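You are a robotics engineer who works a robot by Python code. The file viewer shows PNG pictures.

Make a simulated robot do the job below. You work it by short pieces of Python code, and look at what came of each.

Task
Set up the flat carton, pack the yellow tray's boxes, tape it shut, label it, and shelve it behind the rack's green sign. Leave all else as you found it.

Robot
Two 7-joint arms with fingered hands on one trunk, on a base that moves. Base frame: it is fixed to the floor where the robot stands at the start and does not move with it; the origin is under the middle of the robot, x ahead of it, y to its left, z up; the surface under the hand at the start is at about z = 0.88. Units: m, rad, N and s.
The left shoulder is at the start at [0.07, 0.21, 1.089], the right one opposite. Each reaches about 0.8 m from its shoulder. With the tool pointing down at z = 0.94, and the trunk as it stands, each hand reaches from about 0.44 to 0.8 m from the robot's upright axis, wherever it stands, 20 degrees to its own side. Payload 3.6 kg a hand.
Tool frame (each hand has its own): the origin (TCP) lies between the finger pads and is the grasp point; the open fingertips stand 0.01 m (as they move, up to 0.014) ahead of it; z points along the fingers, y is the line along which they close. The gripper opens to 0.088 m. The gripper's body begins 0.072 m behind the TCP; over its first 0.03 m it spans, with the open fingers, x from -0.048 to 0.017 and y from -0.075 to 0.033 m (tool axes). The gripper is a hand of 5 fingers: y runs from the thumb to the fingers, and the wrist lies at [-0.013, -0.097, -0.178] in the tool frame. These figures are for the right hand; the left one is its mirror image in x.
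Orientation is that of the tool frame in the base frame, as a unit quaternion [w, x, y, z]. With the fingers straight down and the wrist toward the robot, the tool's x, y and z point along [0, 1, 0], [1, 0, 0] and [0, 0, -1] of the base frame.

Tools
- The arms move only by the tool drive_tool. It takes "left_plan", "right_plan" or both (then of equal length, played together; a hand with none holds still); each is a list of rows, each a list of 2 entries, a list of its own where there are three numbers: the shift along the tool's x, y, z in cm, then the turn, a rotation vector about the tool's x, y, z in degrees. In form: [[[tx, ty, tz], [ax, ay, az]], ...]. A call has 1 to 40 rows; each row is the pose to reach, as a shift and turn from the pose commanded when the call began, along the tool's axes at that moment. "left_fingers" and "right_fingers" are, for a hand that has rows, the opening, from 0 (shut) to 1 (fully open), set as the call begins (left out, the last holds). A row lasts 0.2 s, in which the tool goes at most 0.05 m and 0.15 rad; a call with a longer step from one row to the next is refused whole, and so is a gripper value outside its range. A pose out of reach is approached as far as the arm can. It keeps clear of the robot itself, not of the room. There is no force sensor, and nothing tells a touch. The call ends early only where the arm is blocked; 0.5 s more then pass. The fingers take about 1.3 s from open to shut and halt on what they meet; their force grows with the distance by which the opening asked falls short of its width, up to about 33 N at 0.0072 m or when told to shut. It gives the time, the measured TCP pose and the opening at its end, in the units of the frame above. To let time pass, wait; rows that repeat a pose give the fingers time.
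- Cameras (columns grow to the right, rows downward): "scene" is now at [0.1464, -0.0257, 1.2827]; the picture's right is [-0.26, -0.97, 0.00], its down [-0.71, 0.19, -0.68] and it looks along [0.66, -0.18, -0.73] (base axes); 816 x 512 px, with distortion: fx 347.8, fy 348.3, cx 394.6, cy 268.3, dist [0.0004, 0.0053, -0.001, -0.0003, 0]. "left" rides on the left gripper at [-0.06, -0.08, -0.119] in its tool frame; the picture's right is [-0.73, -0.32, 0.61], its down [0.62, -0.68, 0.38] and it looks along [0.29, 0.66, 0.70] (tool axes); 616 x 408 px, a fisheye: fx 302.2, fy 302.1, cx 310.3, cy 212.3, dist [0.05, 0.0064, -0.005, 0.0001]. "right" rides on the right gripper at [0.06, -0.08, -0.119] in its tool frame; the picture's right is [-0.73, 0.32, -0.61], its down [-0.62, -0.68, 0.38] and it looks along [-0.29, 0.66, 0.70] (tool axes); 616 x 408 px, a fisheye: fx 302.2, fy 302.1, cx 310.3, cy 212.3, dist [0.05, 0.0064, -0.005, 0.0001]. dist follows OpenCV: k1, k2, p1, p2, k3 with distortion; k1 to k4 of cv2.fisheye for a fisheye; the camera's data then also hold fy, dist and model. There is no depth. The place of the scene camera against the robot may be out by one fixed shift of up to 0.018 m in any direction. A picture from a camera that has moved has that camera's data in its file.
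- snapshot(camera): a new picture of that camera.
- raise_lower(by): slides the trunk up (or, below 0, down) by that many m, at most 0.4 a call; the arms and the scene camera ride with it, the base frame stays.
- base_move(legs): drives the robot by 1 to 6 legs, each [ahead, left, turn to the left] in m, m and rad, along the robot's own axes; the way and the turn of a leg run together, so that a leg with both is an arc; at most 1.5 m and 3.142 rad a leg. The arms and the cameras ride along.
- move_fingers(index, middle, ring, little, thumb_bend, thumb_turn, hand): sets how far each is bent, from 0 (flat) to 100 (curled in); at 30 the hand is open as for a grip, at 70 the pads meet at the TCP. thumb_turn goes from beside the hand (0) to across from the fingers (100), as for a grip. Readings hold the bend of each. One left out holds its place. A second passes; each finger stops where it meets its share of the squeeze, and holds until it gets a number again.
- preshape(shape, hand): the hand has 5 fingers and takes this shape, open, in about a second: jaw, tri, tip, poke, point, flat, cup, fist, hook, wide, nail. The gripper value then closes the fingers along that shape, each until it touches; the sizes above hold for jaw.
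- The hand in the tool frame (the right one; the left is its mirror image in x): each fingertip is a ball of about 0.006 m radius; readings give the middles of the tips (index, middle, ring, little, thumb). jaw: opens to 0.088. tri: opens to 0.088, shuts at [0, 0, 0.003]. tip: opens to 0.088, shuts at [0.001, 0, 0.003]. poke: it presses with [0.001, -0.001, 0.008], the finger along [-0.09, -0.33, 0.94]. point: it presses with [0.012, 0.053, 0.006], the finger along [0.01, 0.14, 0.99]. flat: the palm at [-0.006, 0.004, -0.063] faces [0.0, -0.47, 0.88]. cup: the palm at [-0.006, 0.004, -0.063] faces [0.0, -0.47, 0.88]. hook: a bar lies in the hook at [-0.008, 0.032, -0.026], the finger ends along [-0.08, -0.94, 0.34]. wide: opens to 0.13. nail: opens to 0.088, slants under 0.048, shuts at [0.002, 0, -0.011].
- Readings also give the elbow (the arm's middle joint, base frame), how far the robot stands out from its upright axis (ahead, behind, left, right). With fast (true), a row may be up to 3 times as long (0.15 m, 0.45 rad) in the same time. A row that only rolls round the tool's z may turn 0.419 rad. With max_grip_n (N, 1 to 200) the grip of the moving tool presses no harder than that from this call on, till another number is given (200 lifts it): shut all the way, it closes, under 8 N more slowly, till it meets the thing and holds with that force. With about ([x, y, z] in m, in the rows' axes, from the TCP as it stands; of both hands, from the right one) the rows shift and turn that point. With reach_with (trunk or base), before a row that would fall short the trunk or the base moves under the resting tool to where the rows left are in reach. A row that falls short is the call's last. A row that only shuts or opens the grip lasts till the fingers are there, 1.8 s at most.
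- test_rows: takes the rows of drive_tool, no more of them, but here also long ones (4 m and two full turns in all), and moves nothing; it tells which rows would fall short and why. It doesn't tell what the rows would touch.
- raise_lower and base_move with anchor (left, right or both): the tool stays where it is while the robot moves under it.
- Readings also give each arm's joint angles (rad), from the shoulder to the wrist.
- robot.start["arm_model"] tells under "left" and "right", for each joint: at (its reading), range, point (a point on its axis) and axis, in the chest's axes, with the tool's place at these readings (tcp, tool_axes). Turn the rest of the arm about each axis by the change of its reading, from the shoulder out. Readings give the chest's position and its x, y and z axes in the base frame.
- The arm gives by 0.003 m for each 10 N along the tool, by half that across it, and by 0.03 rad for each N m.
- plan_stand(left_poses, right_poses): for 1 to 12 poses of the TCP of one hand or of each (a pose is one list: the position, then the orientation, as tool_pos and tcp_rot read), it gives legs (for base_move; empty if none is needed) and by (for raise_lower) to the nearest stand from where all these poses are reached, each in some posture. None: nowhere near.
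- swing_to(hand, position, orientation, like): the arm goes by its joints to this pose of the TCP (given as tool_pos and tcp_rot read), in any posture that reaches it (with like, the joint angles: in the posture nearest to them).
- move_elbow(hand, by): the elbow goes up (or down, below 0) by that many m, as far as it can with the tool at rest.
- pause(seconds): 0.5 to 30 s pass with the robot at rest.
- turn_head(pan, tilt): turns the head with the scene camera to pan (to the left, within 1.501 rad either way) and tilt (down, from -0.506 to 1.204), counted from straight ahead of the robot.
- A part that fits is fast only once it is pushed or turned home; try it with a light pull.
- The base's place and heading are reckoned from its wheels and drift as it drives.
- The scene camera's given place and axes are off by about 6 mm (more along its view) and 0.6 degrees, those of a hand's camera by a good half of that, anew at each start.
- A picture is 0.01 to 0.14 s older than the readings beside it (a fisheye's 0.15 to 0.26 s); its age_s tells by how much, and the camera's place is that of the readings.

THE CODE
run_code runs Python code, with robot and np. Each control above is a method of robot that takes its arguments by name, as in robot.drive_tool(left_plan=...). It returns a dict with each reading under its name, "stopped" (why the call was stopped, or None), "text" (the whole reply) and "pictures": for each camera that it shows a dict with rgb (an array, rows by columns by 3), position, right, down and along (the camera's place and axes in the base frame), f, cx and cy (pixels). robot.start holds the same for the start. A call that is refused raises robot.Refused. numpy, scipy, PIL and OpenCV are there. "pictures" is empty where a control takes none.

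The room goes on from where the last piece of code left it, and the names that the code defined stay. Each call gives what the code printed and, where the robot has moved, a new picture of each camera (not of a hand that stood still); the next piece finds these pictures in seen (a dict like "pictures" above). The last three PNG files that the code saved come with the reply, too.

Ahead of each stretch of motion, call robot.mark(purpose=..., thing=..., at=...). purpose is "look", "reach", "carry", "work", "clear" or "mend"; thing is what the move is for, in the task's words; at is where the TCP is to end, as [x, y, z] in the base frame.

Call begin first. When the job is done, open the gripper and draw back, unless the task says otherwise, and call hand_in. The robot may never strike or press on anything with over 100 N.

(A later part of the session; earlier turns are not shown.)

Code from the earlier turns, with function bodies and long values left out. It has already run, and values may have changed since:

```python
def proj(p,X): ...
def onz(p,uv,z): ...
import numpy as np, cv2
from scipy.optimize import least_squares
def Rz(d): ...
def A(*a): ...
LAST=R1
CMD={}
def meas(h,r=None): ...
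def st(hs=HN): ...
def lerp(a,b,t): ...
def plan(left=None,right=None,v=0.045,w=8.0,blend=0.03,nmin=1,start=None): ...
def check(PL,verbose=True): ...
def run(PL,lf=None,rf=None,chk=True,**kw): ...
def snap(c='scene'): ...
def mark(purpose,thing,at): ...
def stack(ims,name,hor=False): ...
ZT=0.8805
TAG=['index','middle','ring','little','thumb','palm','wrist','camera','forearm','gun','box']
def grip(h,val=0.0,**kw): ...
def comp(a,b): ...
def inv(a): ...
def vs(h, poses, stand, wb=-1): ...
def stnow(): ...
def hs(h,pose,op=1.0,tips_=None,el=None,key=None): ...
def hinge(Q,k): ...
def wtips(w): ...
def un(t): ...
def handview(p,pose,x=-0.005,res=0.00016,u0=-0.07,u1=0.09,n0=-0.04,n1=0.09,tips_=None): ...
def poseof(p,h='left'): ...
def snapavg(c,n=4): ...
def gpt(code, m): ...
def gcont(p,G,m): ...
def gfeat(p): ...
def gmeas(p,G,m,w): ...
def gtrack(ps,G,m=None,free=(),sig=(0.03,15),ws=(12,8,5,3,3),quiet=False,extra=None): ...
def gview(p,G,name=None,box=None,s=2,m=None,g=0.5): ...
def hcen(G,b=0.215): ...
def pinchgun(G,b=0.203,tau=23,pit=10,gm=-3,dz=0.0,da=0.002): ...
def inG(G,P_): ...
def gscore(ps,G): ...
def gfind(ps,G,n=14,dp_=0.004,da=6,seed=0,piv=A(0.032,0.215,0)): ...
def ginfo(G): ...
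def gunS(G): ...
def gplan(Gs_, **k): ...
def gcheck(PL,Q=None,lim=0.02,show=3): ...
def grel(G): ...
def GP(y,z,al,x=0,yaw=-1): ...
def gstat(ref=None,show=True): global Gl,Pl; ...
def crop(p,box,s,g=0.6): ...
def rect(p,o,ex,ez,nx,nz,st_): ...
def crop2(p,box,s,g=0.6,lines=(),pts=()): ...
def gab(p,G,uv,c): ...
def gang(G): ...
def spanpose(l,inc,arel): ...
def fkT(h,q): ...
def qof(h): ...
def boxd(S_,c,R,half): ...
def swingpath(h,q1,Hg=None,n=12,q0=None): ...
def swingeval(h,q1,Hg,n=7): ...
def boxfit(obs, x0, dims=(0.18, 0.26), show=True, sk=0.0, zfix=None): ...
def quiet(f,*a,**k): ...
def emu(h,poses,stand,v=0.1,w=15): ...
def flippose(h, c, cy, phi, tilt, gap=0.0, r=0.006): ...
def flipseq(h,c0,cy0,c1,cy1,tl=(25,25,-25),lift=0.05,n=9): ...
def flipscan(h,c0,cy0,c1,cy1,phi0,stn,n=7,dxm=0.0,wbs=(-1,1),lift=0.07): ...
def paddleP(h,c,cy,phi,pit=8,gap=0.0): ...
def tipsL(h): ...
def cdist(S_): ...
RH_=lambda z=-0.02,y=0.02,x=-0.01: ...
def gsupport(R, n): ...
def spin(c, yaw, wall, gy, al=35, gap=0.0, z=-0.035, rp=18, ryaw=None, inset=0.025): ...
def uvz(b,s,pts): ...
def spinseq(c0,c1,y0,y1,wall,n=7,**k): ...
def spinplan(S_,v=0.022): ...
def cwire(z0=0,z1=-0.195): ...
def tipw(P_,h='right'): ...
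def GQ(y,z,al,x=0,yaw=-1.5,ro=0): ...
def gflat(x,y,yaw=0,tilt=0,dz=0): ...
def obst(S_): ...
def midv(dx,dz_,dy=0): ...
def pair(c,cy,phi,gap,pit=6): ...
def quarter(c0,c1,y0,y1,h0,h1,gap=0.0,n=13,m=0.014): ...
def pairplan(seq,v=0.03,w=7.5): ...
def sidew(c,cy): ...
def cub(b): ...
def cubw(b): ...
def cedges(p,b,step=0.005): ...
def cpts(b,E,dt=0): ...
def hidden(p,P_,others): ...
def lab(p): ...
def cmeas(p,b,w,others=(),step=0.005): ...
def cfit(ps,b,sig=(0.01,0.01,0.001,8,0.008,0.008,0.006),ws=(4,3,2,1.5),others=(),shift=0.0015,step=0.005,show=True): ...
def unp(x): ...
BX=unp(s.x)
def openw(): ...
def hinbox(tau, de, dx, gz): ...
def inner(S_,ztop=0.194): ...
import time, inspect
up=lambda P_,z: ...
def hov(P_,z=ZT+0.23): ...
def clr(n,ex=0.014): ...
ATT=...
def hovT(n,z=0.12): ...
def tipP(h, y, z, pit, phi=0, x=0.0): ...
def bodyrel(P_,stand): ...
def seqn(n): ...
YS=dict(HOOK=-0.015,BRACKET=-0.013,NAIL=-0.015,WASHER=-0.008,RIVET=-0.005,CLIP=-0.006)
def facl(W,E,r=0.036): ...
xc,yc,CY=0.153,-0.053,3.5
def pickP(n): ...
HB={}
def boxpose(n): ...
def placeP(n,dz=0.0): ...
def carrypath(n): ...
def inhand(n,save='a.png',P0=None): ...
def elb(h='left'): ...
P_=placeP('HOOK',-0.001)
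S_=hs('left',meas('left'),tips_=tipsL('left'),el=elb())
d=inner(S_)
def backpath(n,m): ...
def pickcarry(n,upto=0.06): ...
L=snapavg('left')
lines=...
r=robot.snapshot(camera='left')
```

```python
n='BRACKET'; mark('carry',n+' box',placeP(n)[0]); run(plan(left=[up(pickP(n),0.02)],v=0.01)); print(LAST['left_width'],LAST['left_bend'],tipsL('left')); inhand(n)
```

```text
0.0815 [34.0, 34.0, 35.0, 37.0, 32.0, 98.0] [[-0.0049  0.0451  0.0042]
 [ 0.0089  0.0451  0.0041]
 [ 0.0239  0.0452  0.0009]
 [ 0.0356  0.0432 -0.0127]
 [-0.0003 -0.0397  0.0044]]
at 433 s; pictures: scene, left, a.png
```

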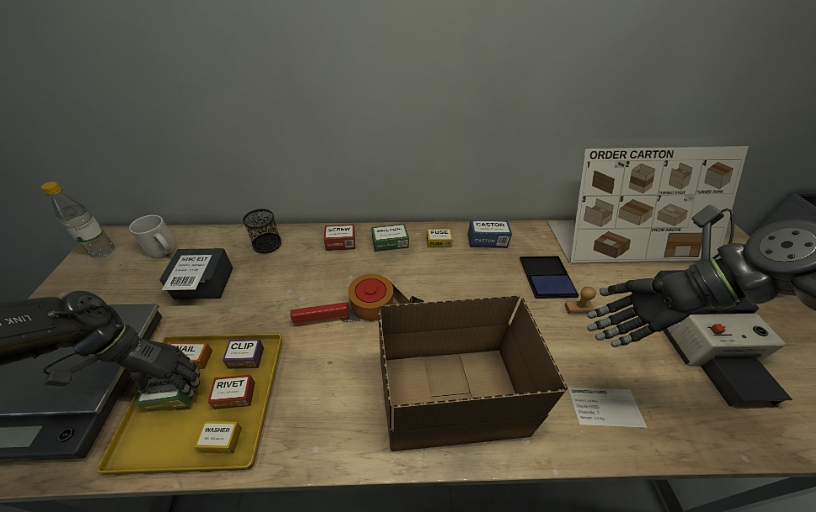

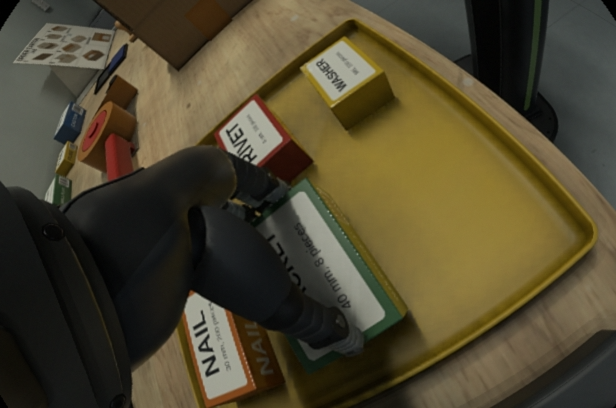

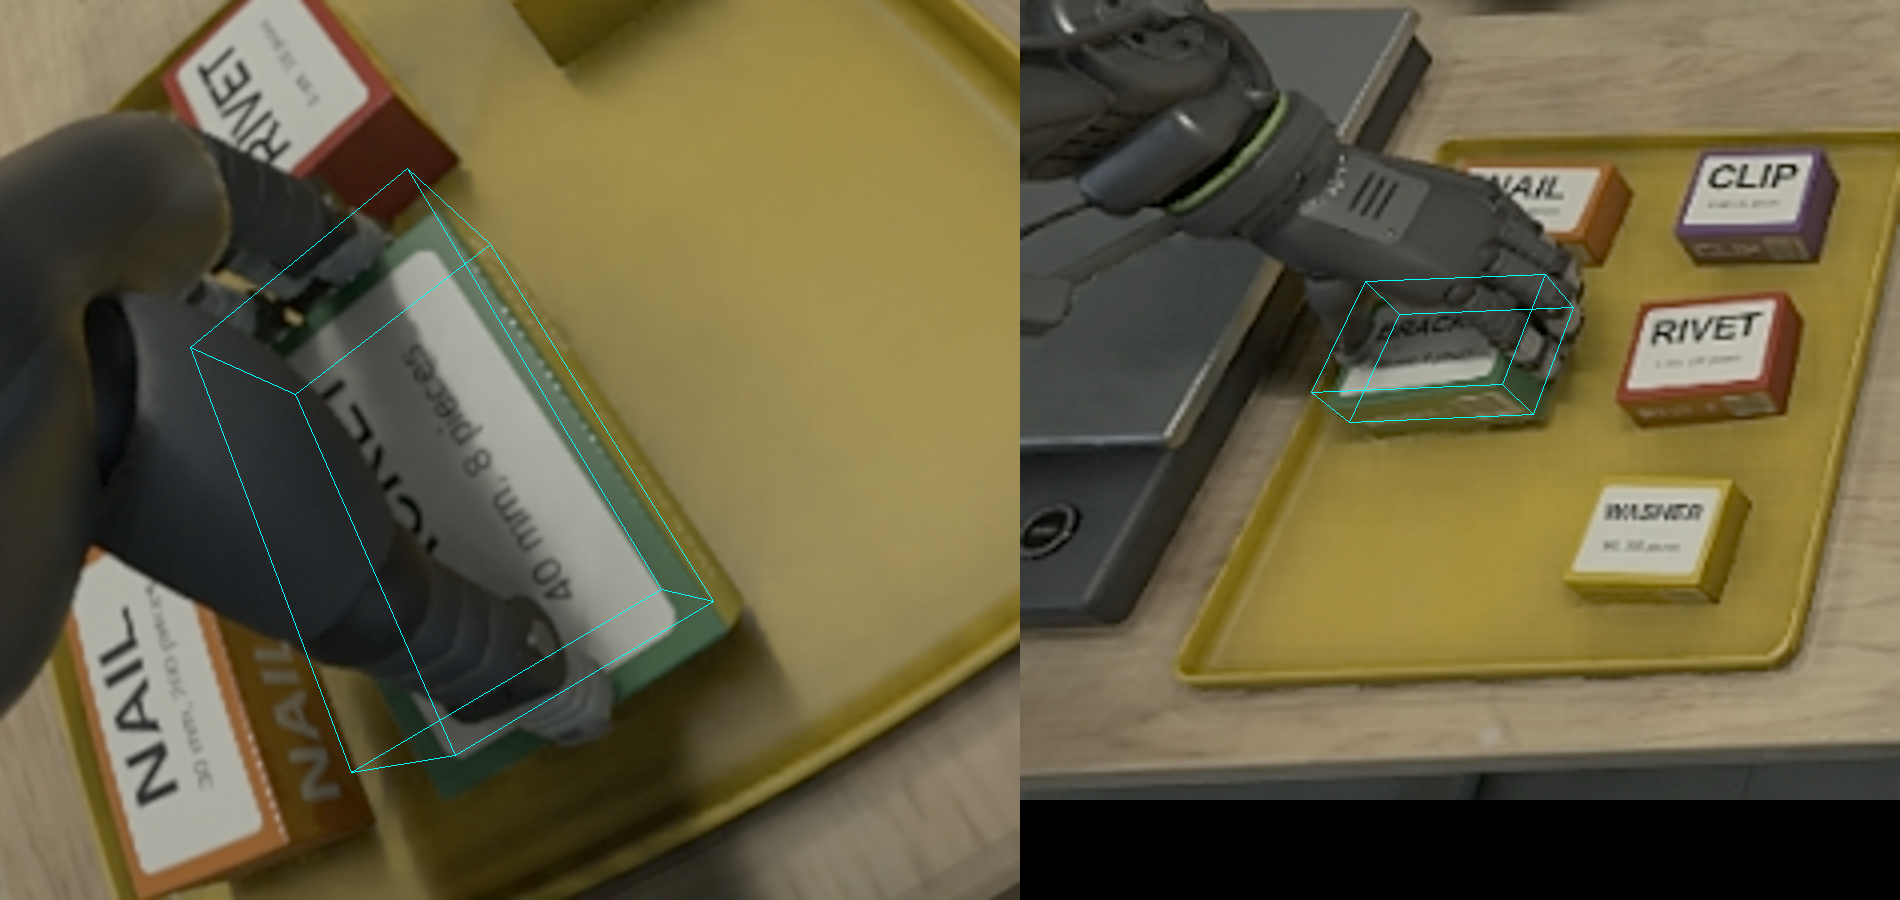

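```python
DEP=dict(BRACKET=-4,NAIL=-2,WASHER=2,RIVET=0,CLIP=0,HOOK=6)
def pickP(n):
    b=BX[n]; s,tau,de,dx=ATT[n]; de=DEP[n]; P_=hinbox(tau,de,dx,0); T_=P_[0]+wtips(b[5])@P_[1].T
    gz=max(b[6]/2-0.001-(T_[4,2]+T_[:3,2].mean())/2,0.0085-T_[[0,1,2,4],2].min())
    return comp((A(*b[:3]),Rz(b[3])),hinbox(tau,de,dx,gz))
ATT['BRACKET']=(0.0,7,3,-0.003); ATT['NAIL']=(0.055,-15,5,-0.012)
for n in ATT:
    P_=pickP(n); print(n,((P_[0]+wtips(BX[n][5])@P_[1].T-BX[n][:3])@Rz(BX[n][3]))[:,2],BX[n][6])
n='BRACKET'; mark('mend','BRACKET box',pickP(n)[0]); c=CMD['left']
run({'left':[up(c,-0.006)]}); run(plan(left=[up(pickP(n),0.006)],v=0.01,w=3),lf=(BX[n][5]+0.03)/0.13)
L=snapavg('left'); SP=snapavg('scene'); r=cfit([L],BX[n],sig=(0.01,0.01,0.0003,8,0.0003,0.0003,0.0003),shift=0.0005); 
stack([crop2(L,(160,108,500,408),3,0.7,list(cubw(BX[n]))),crop2(SP,(90,320,300,480),5,0.7,list(cubw(BX[n])))],'a.png',hor=True); print(tipsL('left'))
```

```text
HOOK [0.0177 0.0112 0.0085 0.0162 0.0249] 0.03239748973718489
BRACKET [0.0195 0.0176 0.0192 0.0327 0.013 ] 0.03372883142589702
NAIL [0.0111 0.0149 0.0216 0.0401 0.0102] 0.02808416747561918
WASHER [0.0167 0.0109 0.0085 0.0157 0.0175] 0.02726471229678523
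RIVET [0.0151 0.0129 0.0142 0.0266 0.015 ] 0.031056631544405366
CLIP [0.0124 0.0161 0.0228 0.0403 0.0144] 0.03349598559410554
n [75] med 0.08 [0.1633 0.4996 0.8848 2.1141 0.0535 0.0846 0.037 ] shift mm [[-0.0, -0.0, -2.8]]
[[-0.0051  0.063  -0.0064]
 [ 0.0089  0.0631 -0.0051]
 [ 0.023   0.064  -0.0081]
 [ 0.0372  0.0593 -0.0246]
 [ 0.0013 -0.063  -0.0058]]
at 435 s; pictures: scene, left
```

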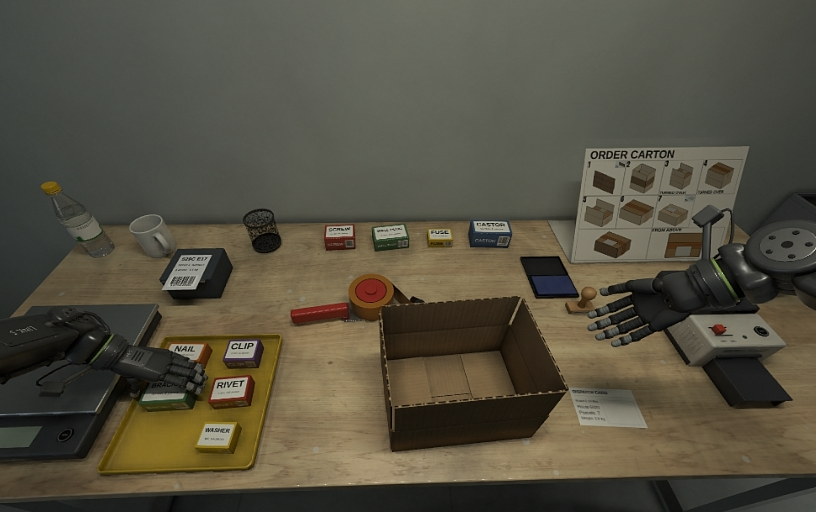

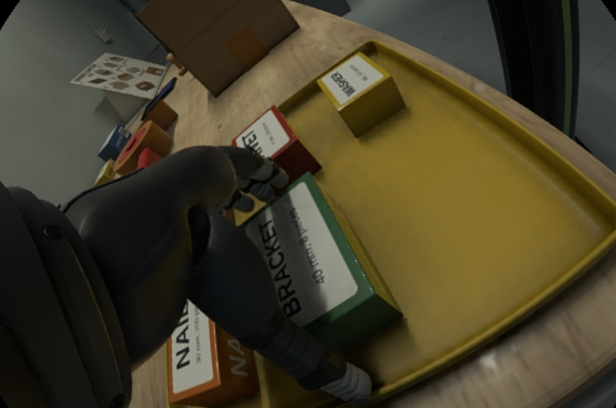

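```python
BX[n][:2]=[0.163,0.4995]; BX[n][3]=1.8; P_=pickP(n); HB[n]=comp(inv(P_),boxpose(n))
run(plan(left=[P_],v=0.01)); grip('left',(BX[n][5]-0.009)/0.13); print(LAST['left_width'],LAST['left_bend'],tipsL('left'))
mark('carry',n+' box',placeP(n)[0]); run(plan(left=[up(P_,0.025)],v=0.0125)); print(LAST['left_width'],LAST['left_bend'],tipsL('left')); inhand(n,'c.png')
```

```text
0.0894 [30.0, 33.0, 33.0, 37.0, 34.0, 96.0] [[-0.0044  0.0521  0.0013]
 [ 0.0098  0.0468  0.0033]
 [ 0.0227  0.0461 -0.0001]
 [ 0.0356  0.0443 -0.0137]
 [-0.0007 -0.0534  0.0004]]
0.0894 [32.0, 34.0, 34.0, 37.0, 34.0, 97.0] [[-0.0047  0.0496  0.0009]
 [ 0.0089  0.0455  0.0033]
 [ 0.024   0.046   0.0001]
 [ 0.0356  0.0443 -0.0137]
 [ 0.0012 -0.0528 -0.0005]]
at 439 s; pictures: scene, left, c.png
```

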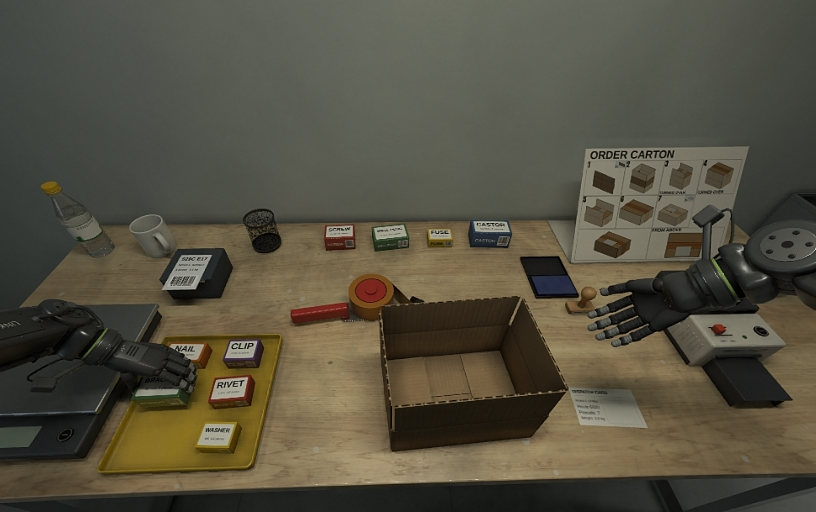

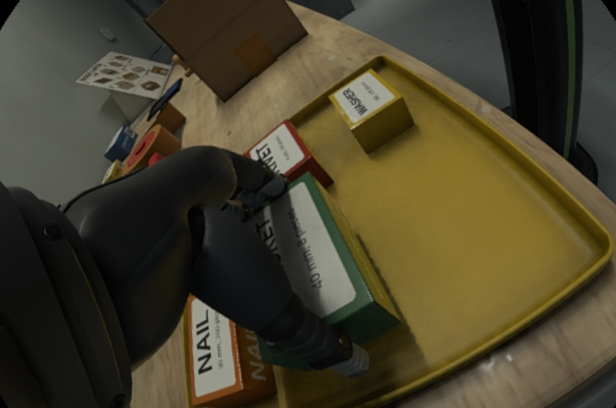

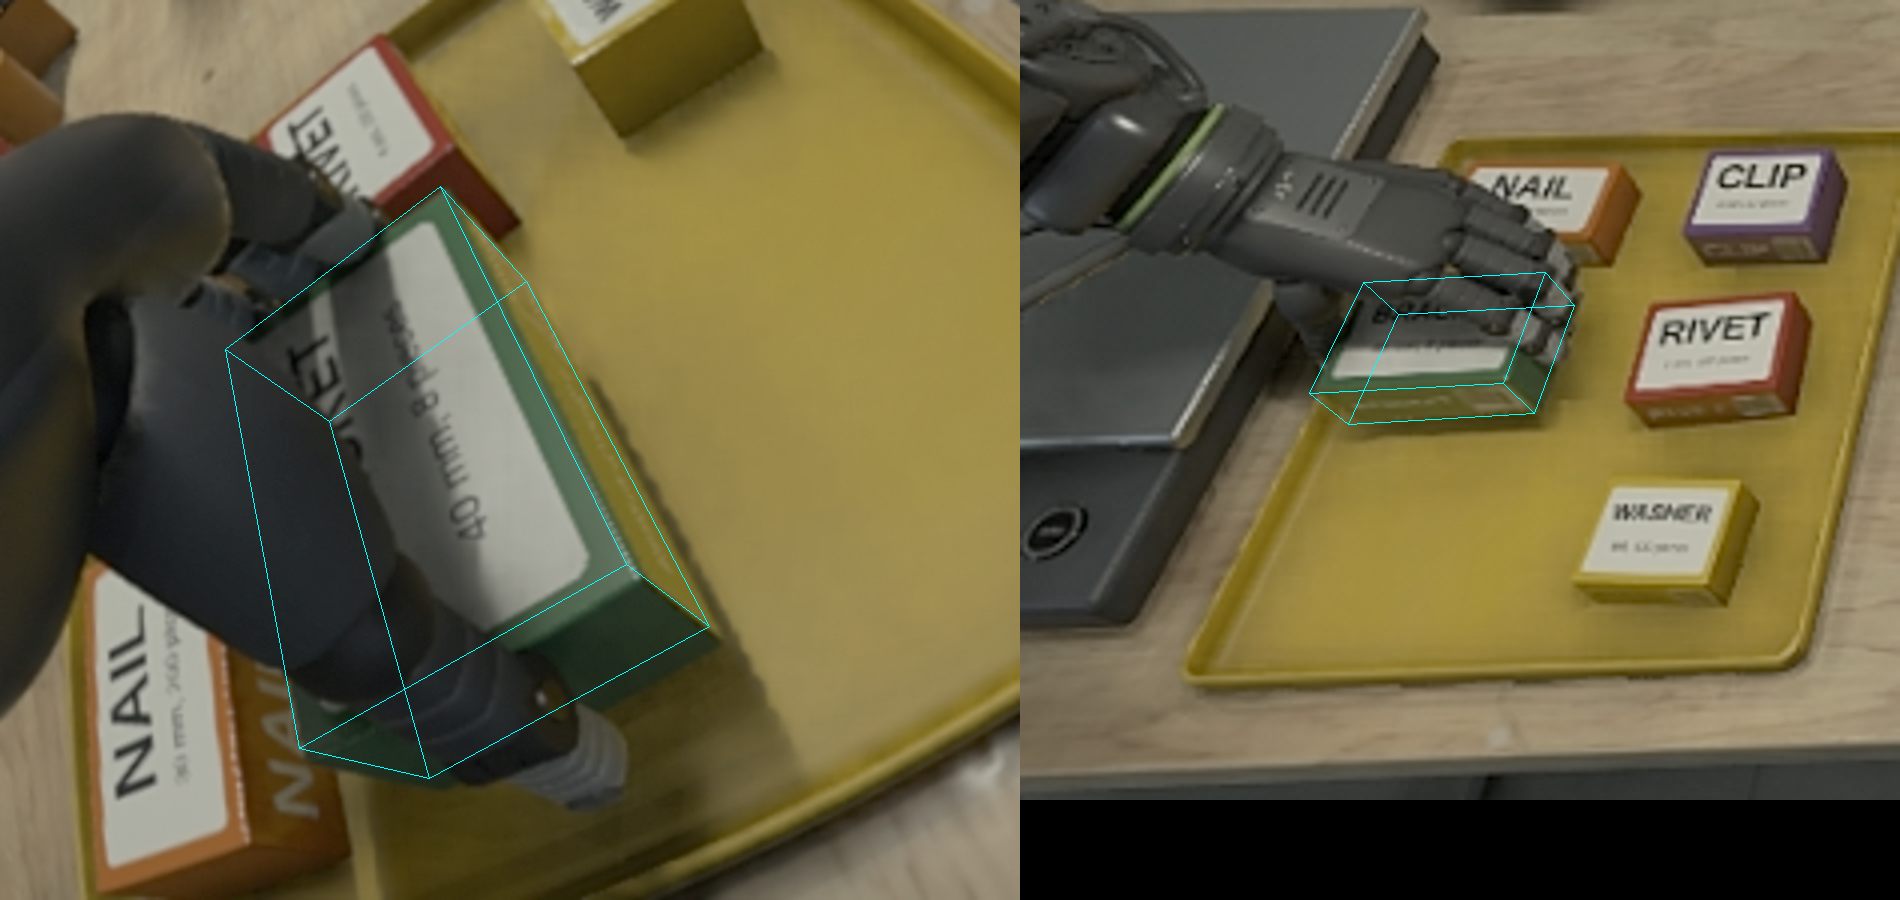

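```python
def clrs():
    S_=hs('left',meas('left'),tips_=tipsL('left'),el=elb()); d=inner(S_); print({t:round(float(d[S_[:,4]==i].min()),3) for i,t in enumerate(TAG[:9])})
cp=carrypath(n); run(plan(left=cp[1:]+[placeP(n,0.045)],v=0.04)); st(); inhand(n); clrs()
```

```text
left p [ 0.1503 -0.0688  0.9516] err mm [-0.6 -0.7 -1.3] deg [-0.  -0.1 -0.1] w 0.0907 bend [33.0, 34.0, 33.0, 37.0, 35.0, 97.0] 
   q [1.342, 0.152, -2.093, 1.299, -1.293, 0.414, 2.796] elbow [0.107 0.256 1.298]
right p [ 0.1584 -0.2342  1.1637] err mm [-1.3 -1.7  0.9] deg [ 0.1 -0.1 -0.1] w 0.0805 bend [0.0, 0.0, 0.0, 1.0, 70.0, 0.0] 
   q [1.309, 1.168, -1.504, 1.548, 2.206, -1.143, 1.386] elbow [-0.167 -0.415  1.342]
chest [-0.2881  0.0907  1.3811] t 444.4
{'index': 0.054, 'middle': 0.051, 'ring': 0.051, 'little': 0.037, 'thumb': 0.067, 'palm': 0.032, 'wrist': 0.028, 'camera': 0.017, 'forearm': 0.036}
at 444 s; pictures: scene, left, a.png
```

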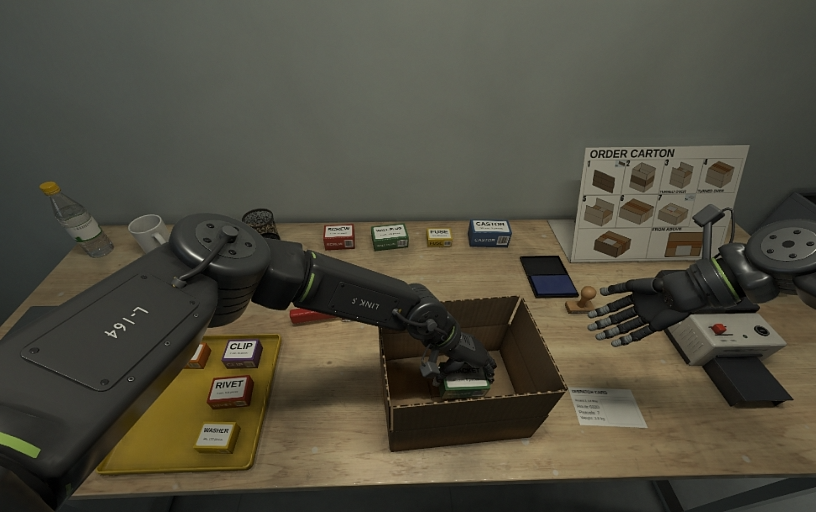

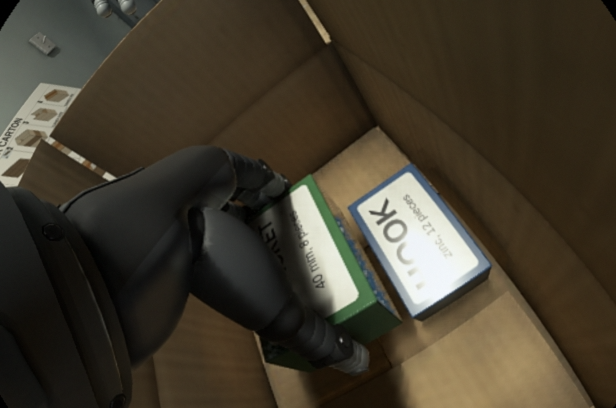

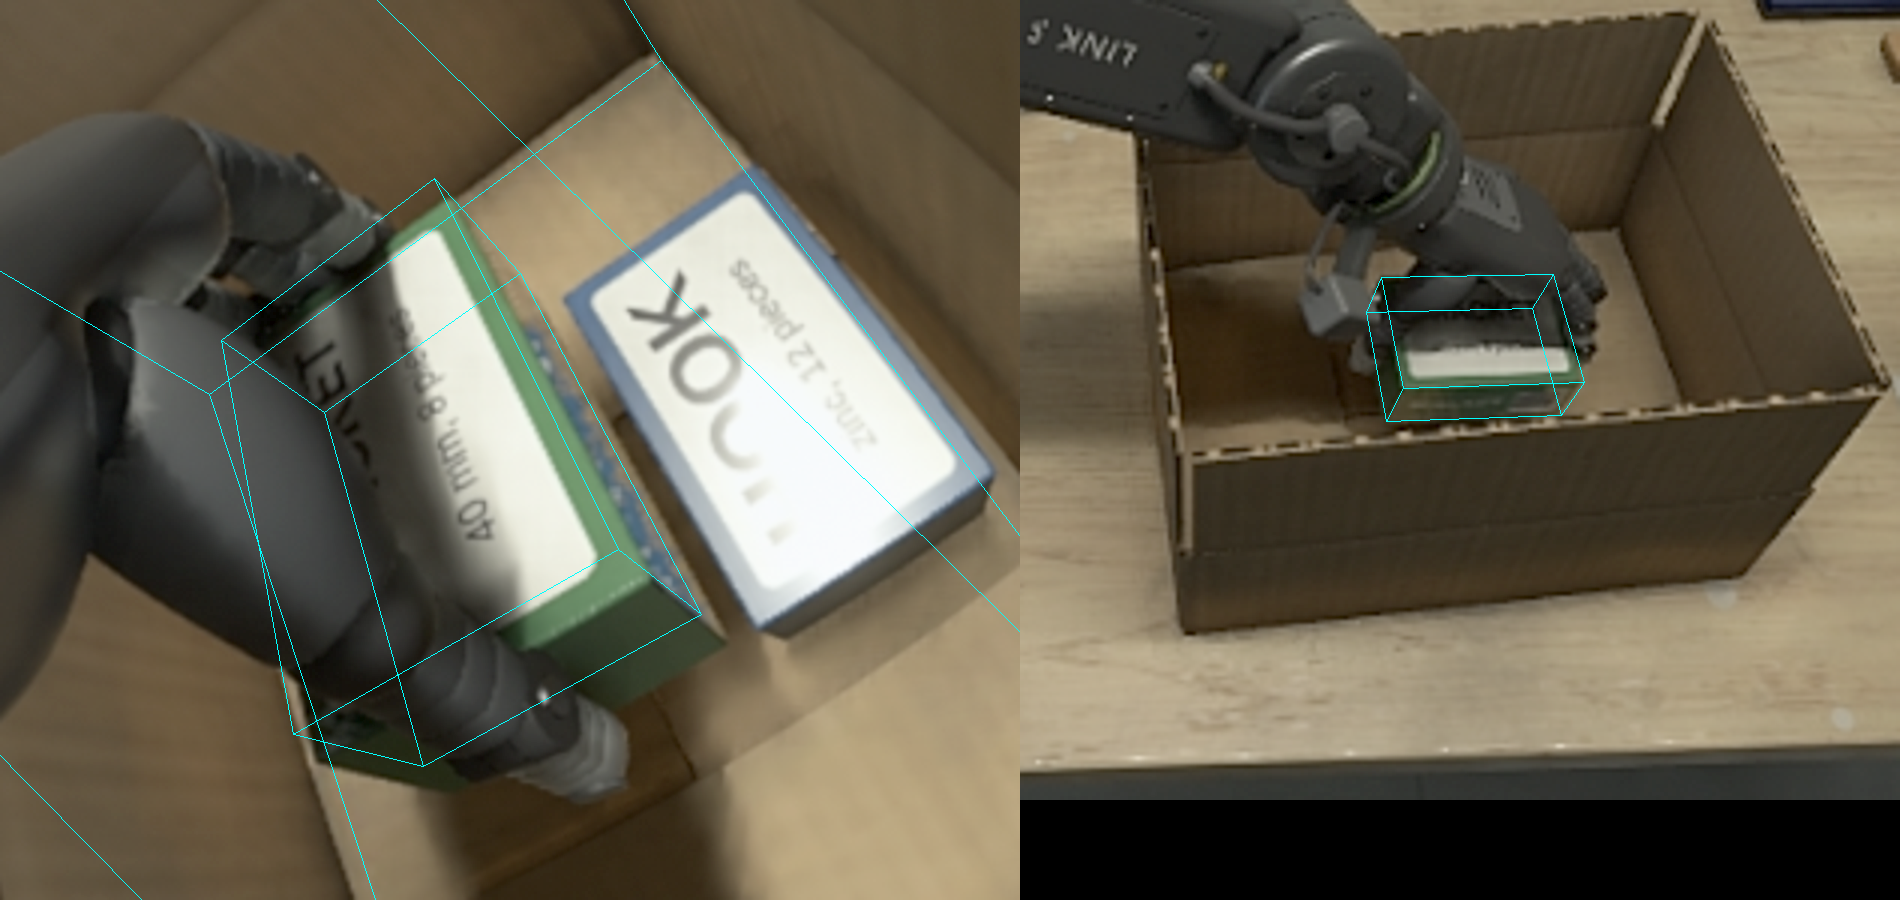

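```python
L=snapavg('left'); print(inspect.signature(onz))
cl=lambda P:(np.array(P)-A(xc,yc,ZT))@Rz(CY)
for u in uvz((160,108),3,[(565,300),(760,633),(995,475),(760,168)]): print(cl(onz(L,u,ZT+0.039)))
B_=comp(meas('left'),HB[n]); b=BX[n]
c1=B_[0]+B_[1]@A(-b[4]/2,b[5]/2,0); c2_=B_[0]+B_[1]@A(-b[4]/2,b[5]/2,b[6]); c3=B_[0]+B_[1]@A(-b[4]/2,-b[5]/2,b[6])
for c,u in zip((c1,c2_,c3),uvz((160,108),3,[(726,643),(640,575),(447,197)])): print(cl(c),cl(onz(L,u,c[2])))
```

```text
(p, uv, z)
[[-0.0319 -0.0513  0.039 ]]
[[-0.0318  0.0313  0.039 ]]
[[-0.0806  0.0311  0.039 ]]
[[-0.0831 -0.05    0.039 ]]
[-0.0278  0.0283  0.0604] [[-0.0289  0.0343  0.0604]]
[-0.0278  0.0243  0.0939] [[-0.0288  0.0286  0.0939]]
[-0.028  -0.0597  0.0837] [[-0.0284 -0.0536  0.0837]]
at 444 s; pictures: none, as the robot has not moved
```

```python
ATT['BRACKET']=(0.001,7,4,-0.003)
def putdown(n,m,dz=0.0005):
    P_=placeP(n,dz); mark('carry',n+' box',P_[0]); run(plan(left=[P_],v=0.02)); c=meas('left'); print('err',((c[0]-P_[0])*1000).round(1)); clrs()
    mark('clear',n+' box',hov(P_)[0]); grip('left',(BX[n][5]+0.018)/0.13); Lc=snap('left'); stack([crop(Lc,(160,60,560,408),2,0.7)],'b.png')
    if m:
        mark('reach',m+' box',pickP(m)[0]); run(plan(left=backpath(n,m)),lf=(BX[m][5]+0.022)/0.13)
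        Lc=snapavg('left'); stack([crop2(Lc,(160,60,560,408),3,0.7,list(cubw(BX[m])))],'a.png')
putdown('BRACKET','NAIL'); st()
```

```text
err [-0.4  0.8  4. ]
{'index': 0.055, 'middle': 0.052, 'ring': 0.05, 'little': 0.036, 'thumb': 0.066, 'palm': 0.031, 'wrist': 0.011, 'camera': 0.013, 'forearm': 0.003}
left p [0.2364 0.5033 0.9905] err mm [0.6 2.  0. ] deg [-0.3 -0.1 -0.1] w 0.1017 bend [25.0, 26.0, 25.0, 19.0, 5.0, 99.0] 
   q [1.215, 1.182, -1.901, 0.913, -0.489, 1.145, 0.963] elbow [-0.009  0.535  1.325]
right p [ 0.1602 -0.2321  1.164 ] err mm [0.5 0.3 1.2] deg [-0.1 -0.1 -0.3] w 0.0805 bend [0.0, 0.0, 0.0, 1.0, 70.0, 0.0] 
   q [1.306, 1.164, -1.504, 1.541, 2.206, -1.141, 1.379] elbow [-0.167 -0.415  1.35 ]
chest [-0.2878  0.0935  1.3842] t 451.6
at 452 s; pictures: scene, left, b.png, a.png
```

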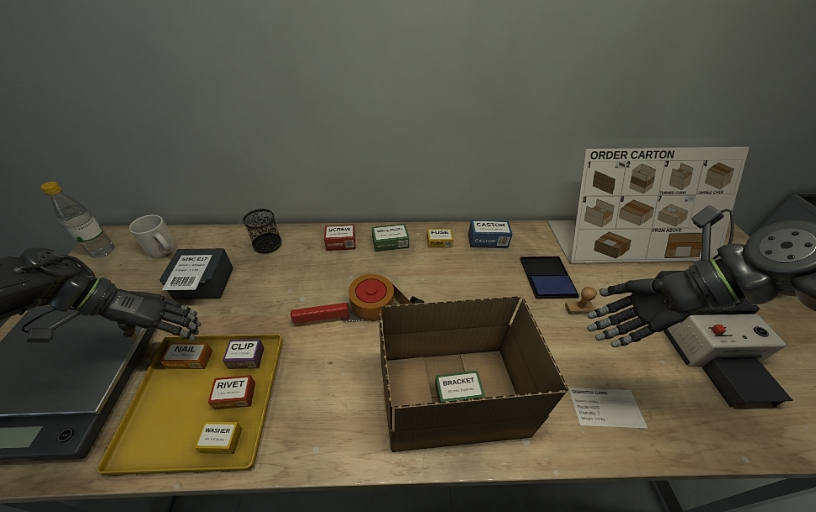

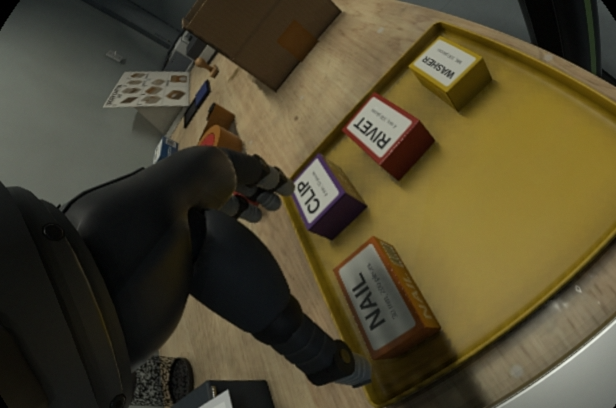

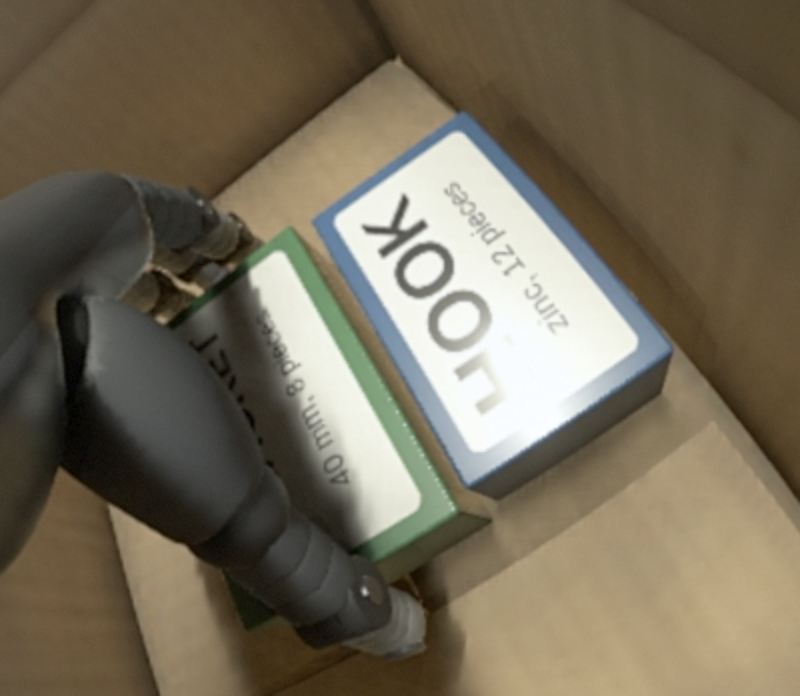

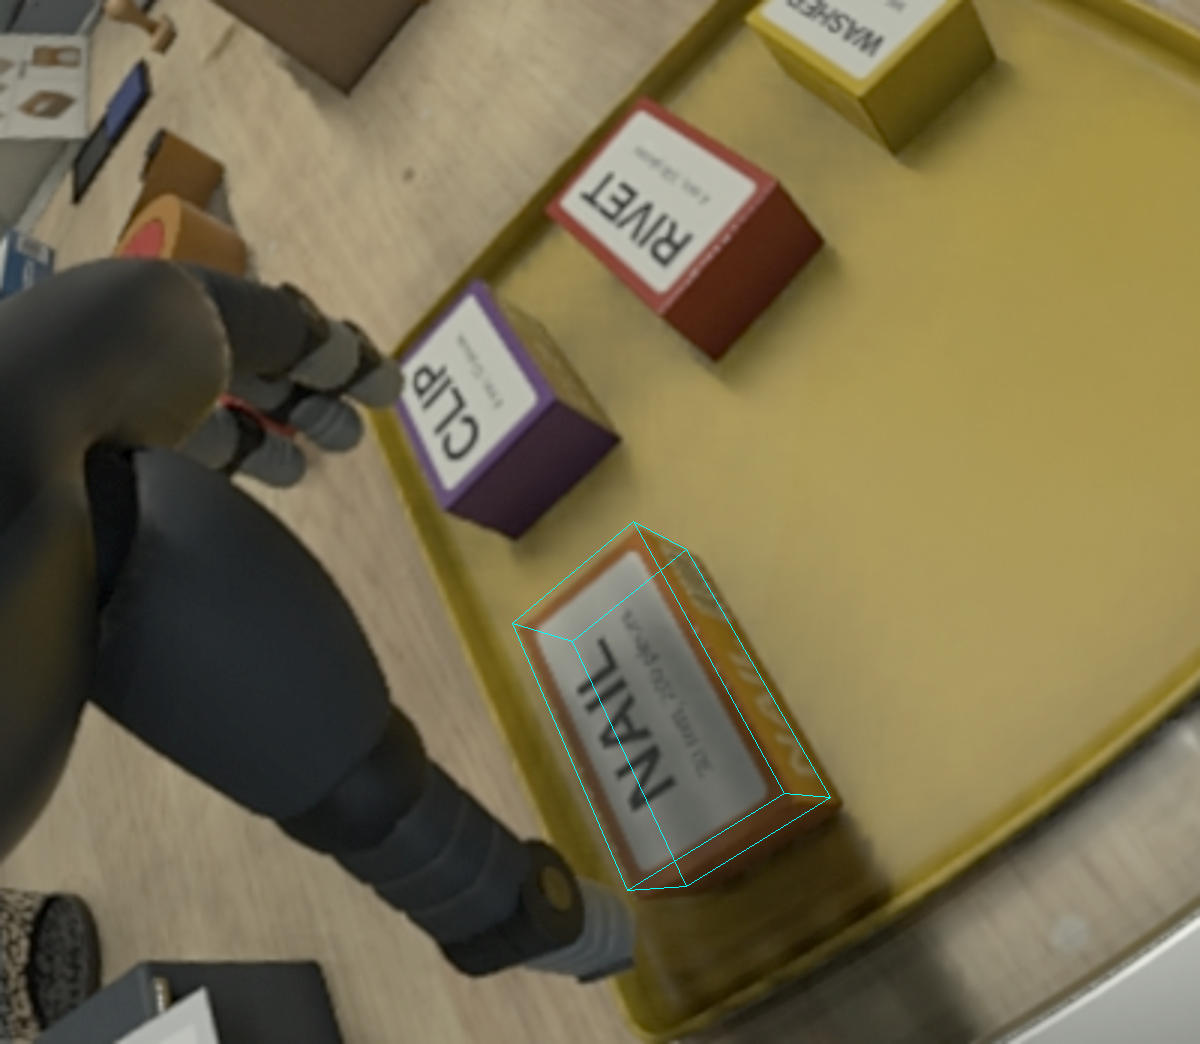

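```python
def pickcarry(n,upto=0.045):
    P_=pickP(n); HB[n]=comp(inv(P_),boxpose(n))
    mark('reach',n+' box',P_[0]); run(plan(left=[up(P_,0.045),P_],v=0.03),lf=(BX[n][5]+0.022)/0.13)
    grip('left',(BX[n][5]-0.009)/0.13); w=LAST['left_width']; T0=tipsL('left'); print('width',w,T0[[0,1,2,4],1])
    mark('carry',n+' box',placeP(n)[0]); cp=carrypath(n); run(plan(left=[up(P_,0.03)],v=0.015)); T1=tipsL('left'); print(LAST['left_width'],T1[[0,1,2,4],1])
    if T1[:3,1].min()-T1[4,1]-0.012<BX[n][5]-0.005: print('slipped'); inhand(n); return
    run(plan(left=cp[1:]+[placeP(n,upto)],v=0.042)); st(); inhand(n); clrs()
ATT['NAIL']=(0.055,-15,6,-0.011); BX['NAIL'][1]+=0.001
n='NAIL'; print(check(plan(left=[pickP(n)]+carrypath(n)+[placeP(n)],v=0.1,w=15)))
pickcarry(n)
```

```text
11 rows: every row is in reach
True
width 0.0808 [ 0.0506  0.0454  0.0447 -0.0475]
0.0848 [ 0.0519  0.0453  0.0447 -0.0494]
left p [ 0.1956 -0.0697  0.9508] err mm [-2.3 -2.8  1.4] deg [ 0.1 -0.1 -0.2] w 0.0791 bend [32.0, 35.0, 35.0, 38.0, 35.0, 98.0] 
   q [0.82, 0.192, -1.302, 1.344, -2.393, 0.895, 2.81] elbow [0.046 0.279 1.18 ]
right p [ 0.1588 -0.2326  1.1631] err mm [-0.9 -0.1  0.3] deg [ 0.1 -0.  -0.2] w 0.0805 bend [0.0, 0.0, 0.0, 1.0, 70.0, 0.0] 
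   q [1.337, 1.166, -1.545, 1.546, 2.22, -1.133, 1.375] elbow [-0.165 -0.416  1.351]
chest [-0.2882  0.0913  1.3826] t 461.7
{'index': 0.043, 'middle': 0.03, 'ring': 0.018, 'little': 0.008, 'thumb': 0.037, 'palm': 0.017, 'wrist': 0.03, 'camera': 0.012, 'forearm': 0.026}
at 462 s; pictures: scene, left, a.png
```

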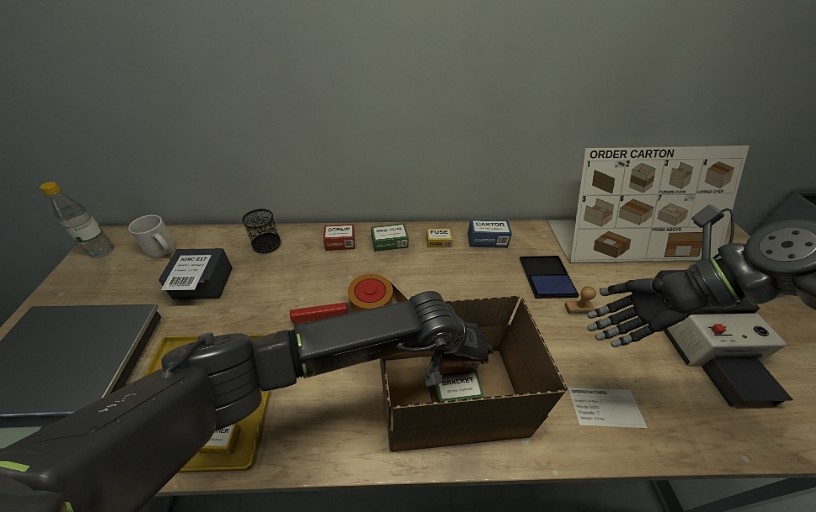

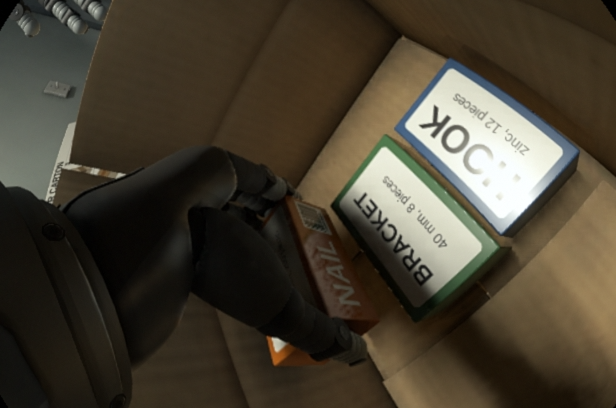

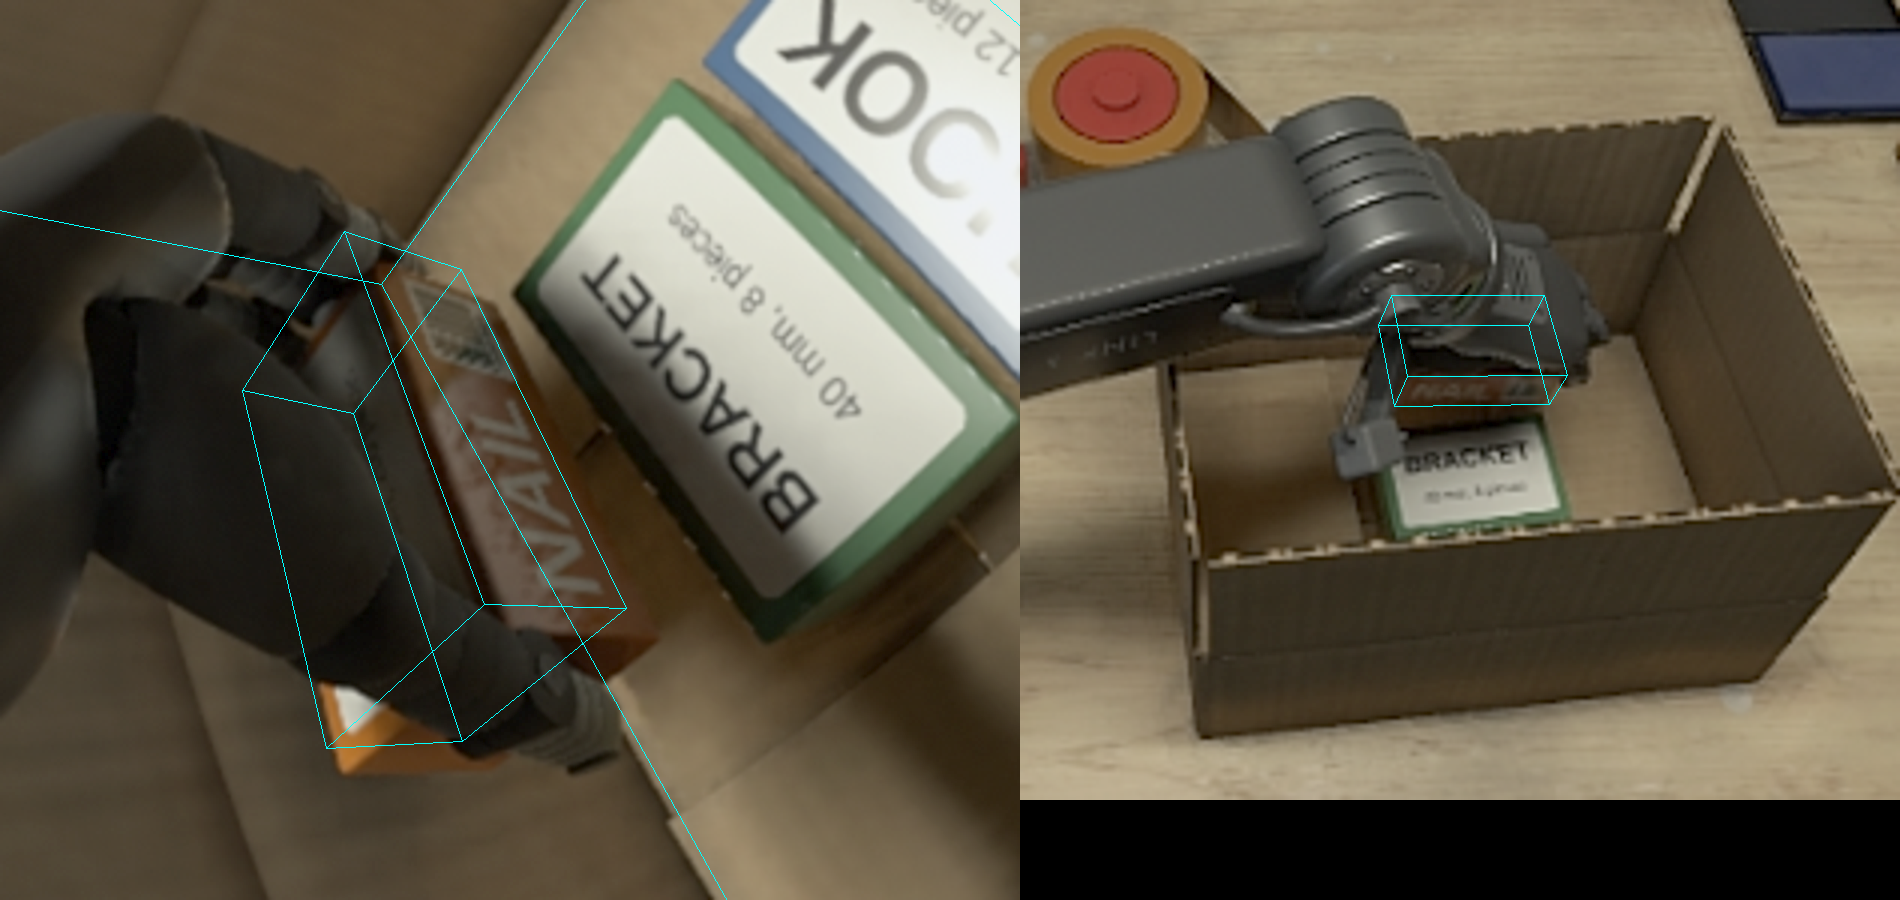

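```python
L=snapavg('left')
for u in uvz((160,108),3,[(513,293),(765,640),(677,77),(1018,415)]): print(cl(onz(L,u,ZT+0.0405)))
from scipy.spatial.transform import Rotation as Rot
def fitheld(n,L,obs,org=(160,108),s=3):
    b=BX[n]; B0=comp(meas('left'),HB[n]); uv=np.array(uvz(org,s,[o[1] for o in obs])); X=np.array([A(o[0][0]*b[4]/2,o[0][1]*b[5]/2,o[0][2]*b[6]) for o in obs])
    Bx=lambda x:(B0[0]+x[:3],Rot.from_rotvec(x[3:]).as_matrix()@B0[1])
    f=lambda x:np.r_[(proj(L,Bx(x)[0]+X@Bx(x)[1].T)-uv).ravel(),x[:3]/0.005,x[3:]/0.08]
    r=least_squares(f,np.zeros(6)); print((r.x[:3]*1000).round(1),np.degrees(r.x[3:]).round(1),f(r.x)[:-6].round(1)); return Bx(r.x)
B_=fitheld(n,L,[((-1,1,0),(660,636)),((1,1,1),(340,772)),((-1,-1,0),(478,280)),((-1,-1,1),(365,268))])
b=BX[n]; print([cl(B_[0]+B_[1]@A(sx*b[4]/2,sy*b[5]/2,0)) for sx in(-1,1) for sy in(-1,1)])
HB[n]=comp(inv(meas('left')),B_)
for de in (6,9,12):
    ATT['NAIL']=(0.056,-15,de,-0.011); P_=placeP(n,0.003); Q,M,E,W=vs('left',[P_],stnow(),wb=1)
    for k in range(10,20,2):
        S_=hs('left',P_,tips_=wtips(0.09),el=E[0,k]); d=inner(S_); print(de,k,E[0,k],Q[0,k,6].round(2),d[S_[:,4]==8].min().round(3),d[S_[:,4]<8].min().round(3))
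```

```text
[[ 0.0299 -0.0527  0.0405]]
[[0.0259 0.0345 0.0405]]
[[-0.0263 -0.0536  0.0405]]
[[-0.028   0.0339  0.0405]]
[-0.4  5.6 -2.1] [0.8 0.4 0.7] [-2.9 -0.3  2.6  1.5  0.8  3.7 -0.5 -4.9]
[array([ 0.0304, -0.0517,  0.0502]), array([0.0298, 0.0273, 0.0623]), array([ 0.0753, -0.0513,  0.0502]), array([0.0747, 0.0277, 0.0623])]
6 10 [-0.0065  0.2405  1.136 ] 2.47 -0.014 0.005
6 12 [0.0226 0.2543 1.1574] 2.63 -0.009 0.005
6 14 [0.0495 0.2594 1.1848] 2.79 -0.003 0.005
6 16 [0.0721 0.2553 1.216 ] 2.95 0.005 0.005
6 18 [0.0887 0.2425 1.2485] 3.12 0.011 0.005
9 10 [-0.0043  0.2323  1.1393] 2.49 -0.006 0.005
9 12 [0.0243 0.2457 1.1605] 2.64 -0.002 0.005
9 14 [0.0506 0.2506 1.1875] 2.79 0.004 0.005
9 16 [0.0725 0.2467 1.2183] 2.94 0.011 0.005
9 18 [0.0883 0.2342 1.2505] 3.09 0.02 0.005
12 10 [-0.0023  0.2237  1.1429] 2.5 -0.001 0.006
12 12 [0.0257 0.2366 1.1637] 2.65 0.006 0.006
12 14 [0.0512 0.2414 1.1902] 2.8 0.012 0.006
12 16 [0.0723 0.2376 1.2206] 2.93 0.019 0.006
12 18 [0.0873 0.2256 1.2523] 3.06 0.027 0.006
at 462 s; pictures: none, as the robot has not moved
```

```python
ATT['NAIL']=(0.0565,-15,10,-0.011); YS['NAIL']=-0.016
ATT['WASHER']=(-0.054,23,9,-0.005); DEP['WASHER']=4
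putdown('NAIL','WASHER',0.002); st()
```

```text
err [-0.6  0.4  2.4]
{'index': 0.04, 'middle': 0.027, 'ring': 0.014, 'little': 0.005, 'thumb': 0.034, 'palm': 0.014, 'wrist': 0.027, 'camera': 0.015, 'forearm': 0.003}
left p [0.0741 0.3778 0.9894] err mm [-0.  -1.5 -1.1] deg [-0.2  0.  -0.1] w 0.0832 bend [33.0, 33.0, 33.0, 34.0, 16.0, 97.0] 
   q [0.393, 1.471, -1.04, 1.829, -1.077, 0.901, 1.714] elbow [-0.097  0.582  1.335]
right p [ 0.1589 -0.2314  1.1634] err mm [-0.8  1.   0.6] deg [0.1 0.1 0.1] w 0.0805 bend [0.0, 0.0, 0.0, 1.0, 70.0, 0.0] 
   q [1.339, 1.164, -1.543, 1.541, 2.222, -1.136, 1.375] elbow [-0.169 -0.416  1.348]
chest [-0.2897  0.0939  1.3822] t 469.2
at 469 s; pictures: scene, left, b.png, a.png
```

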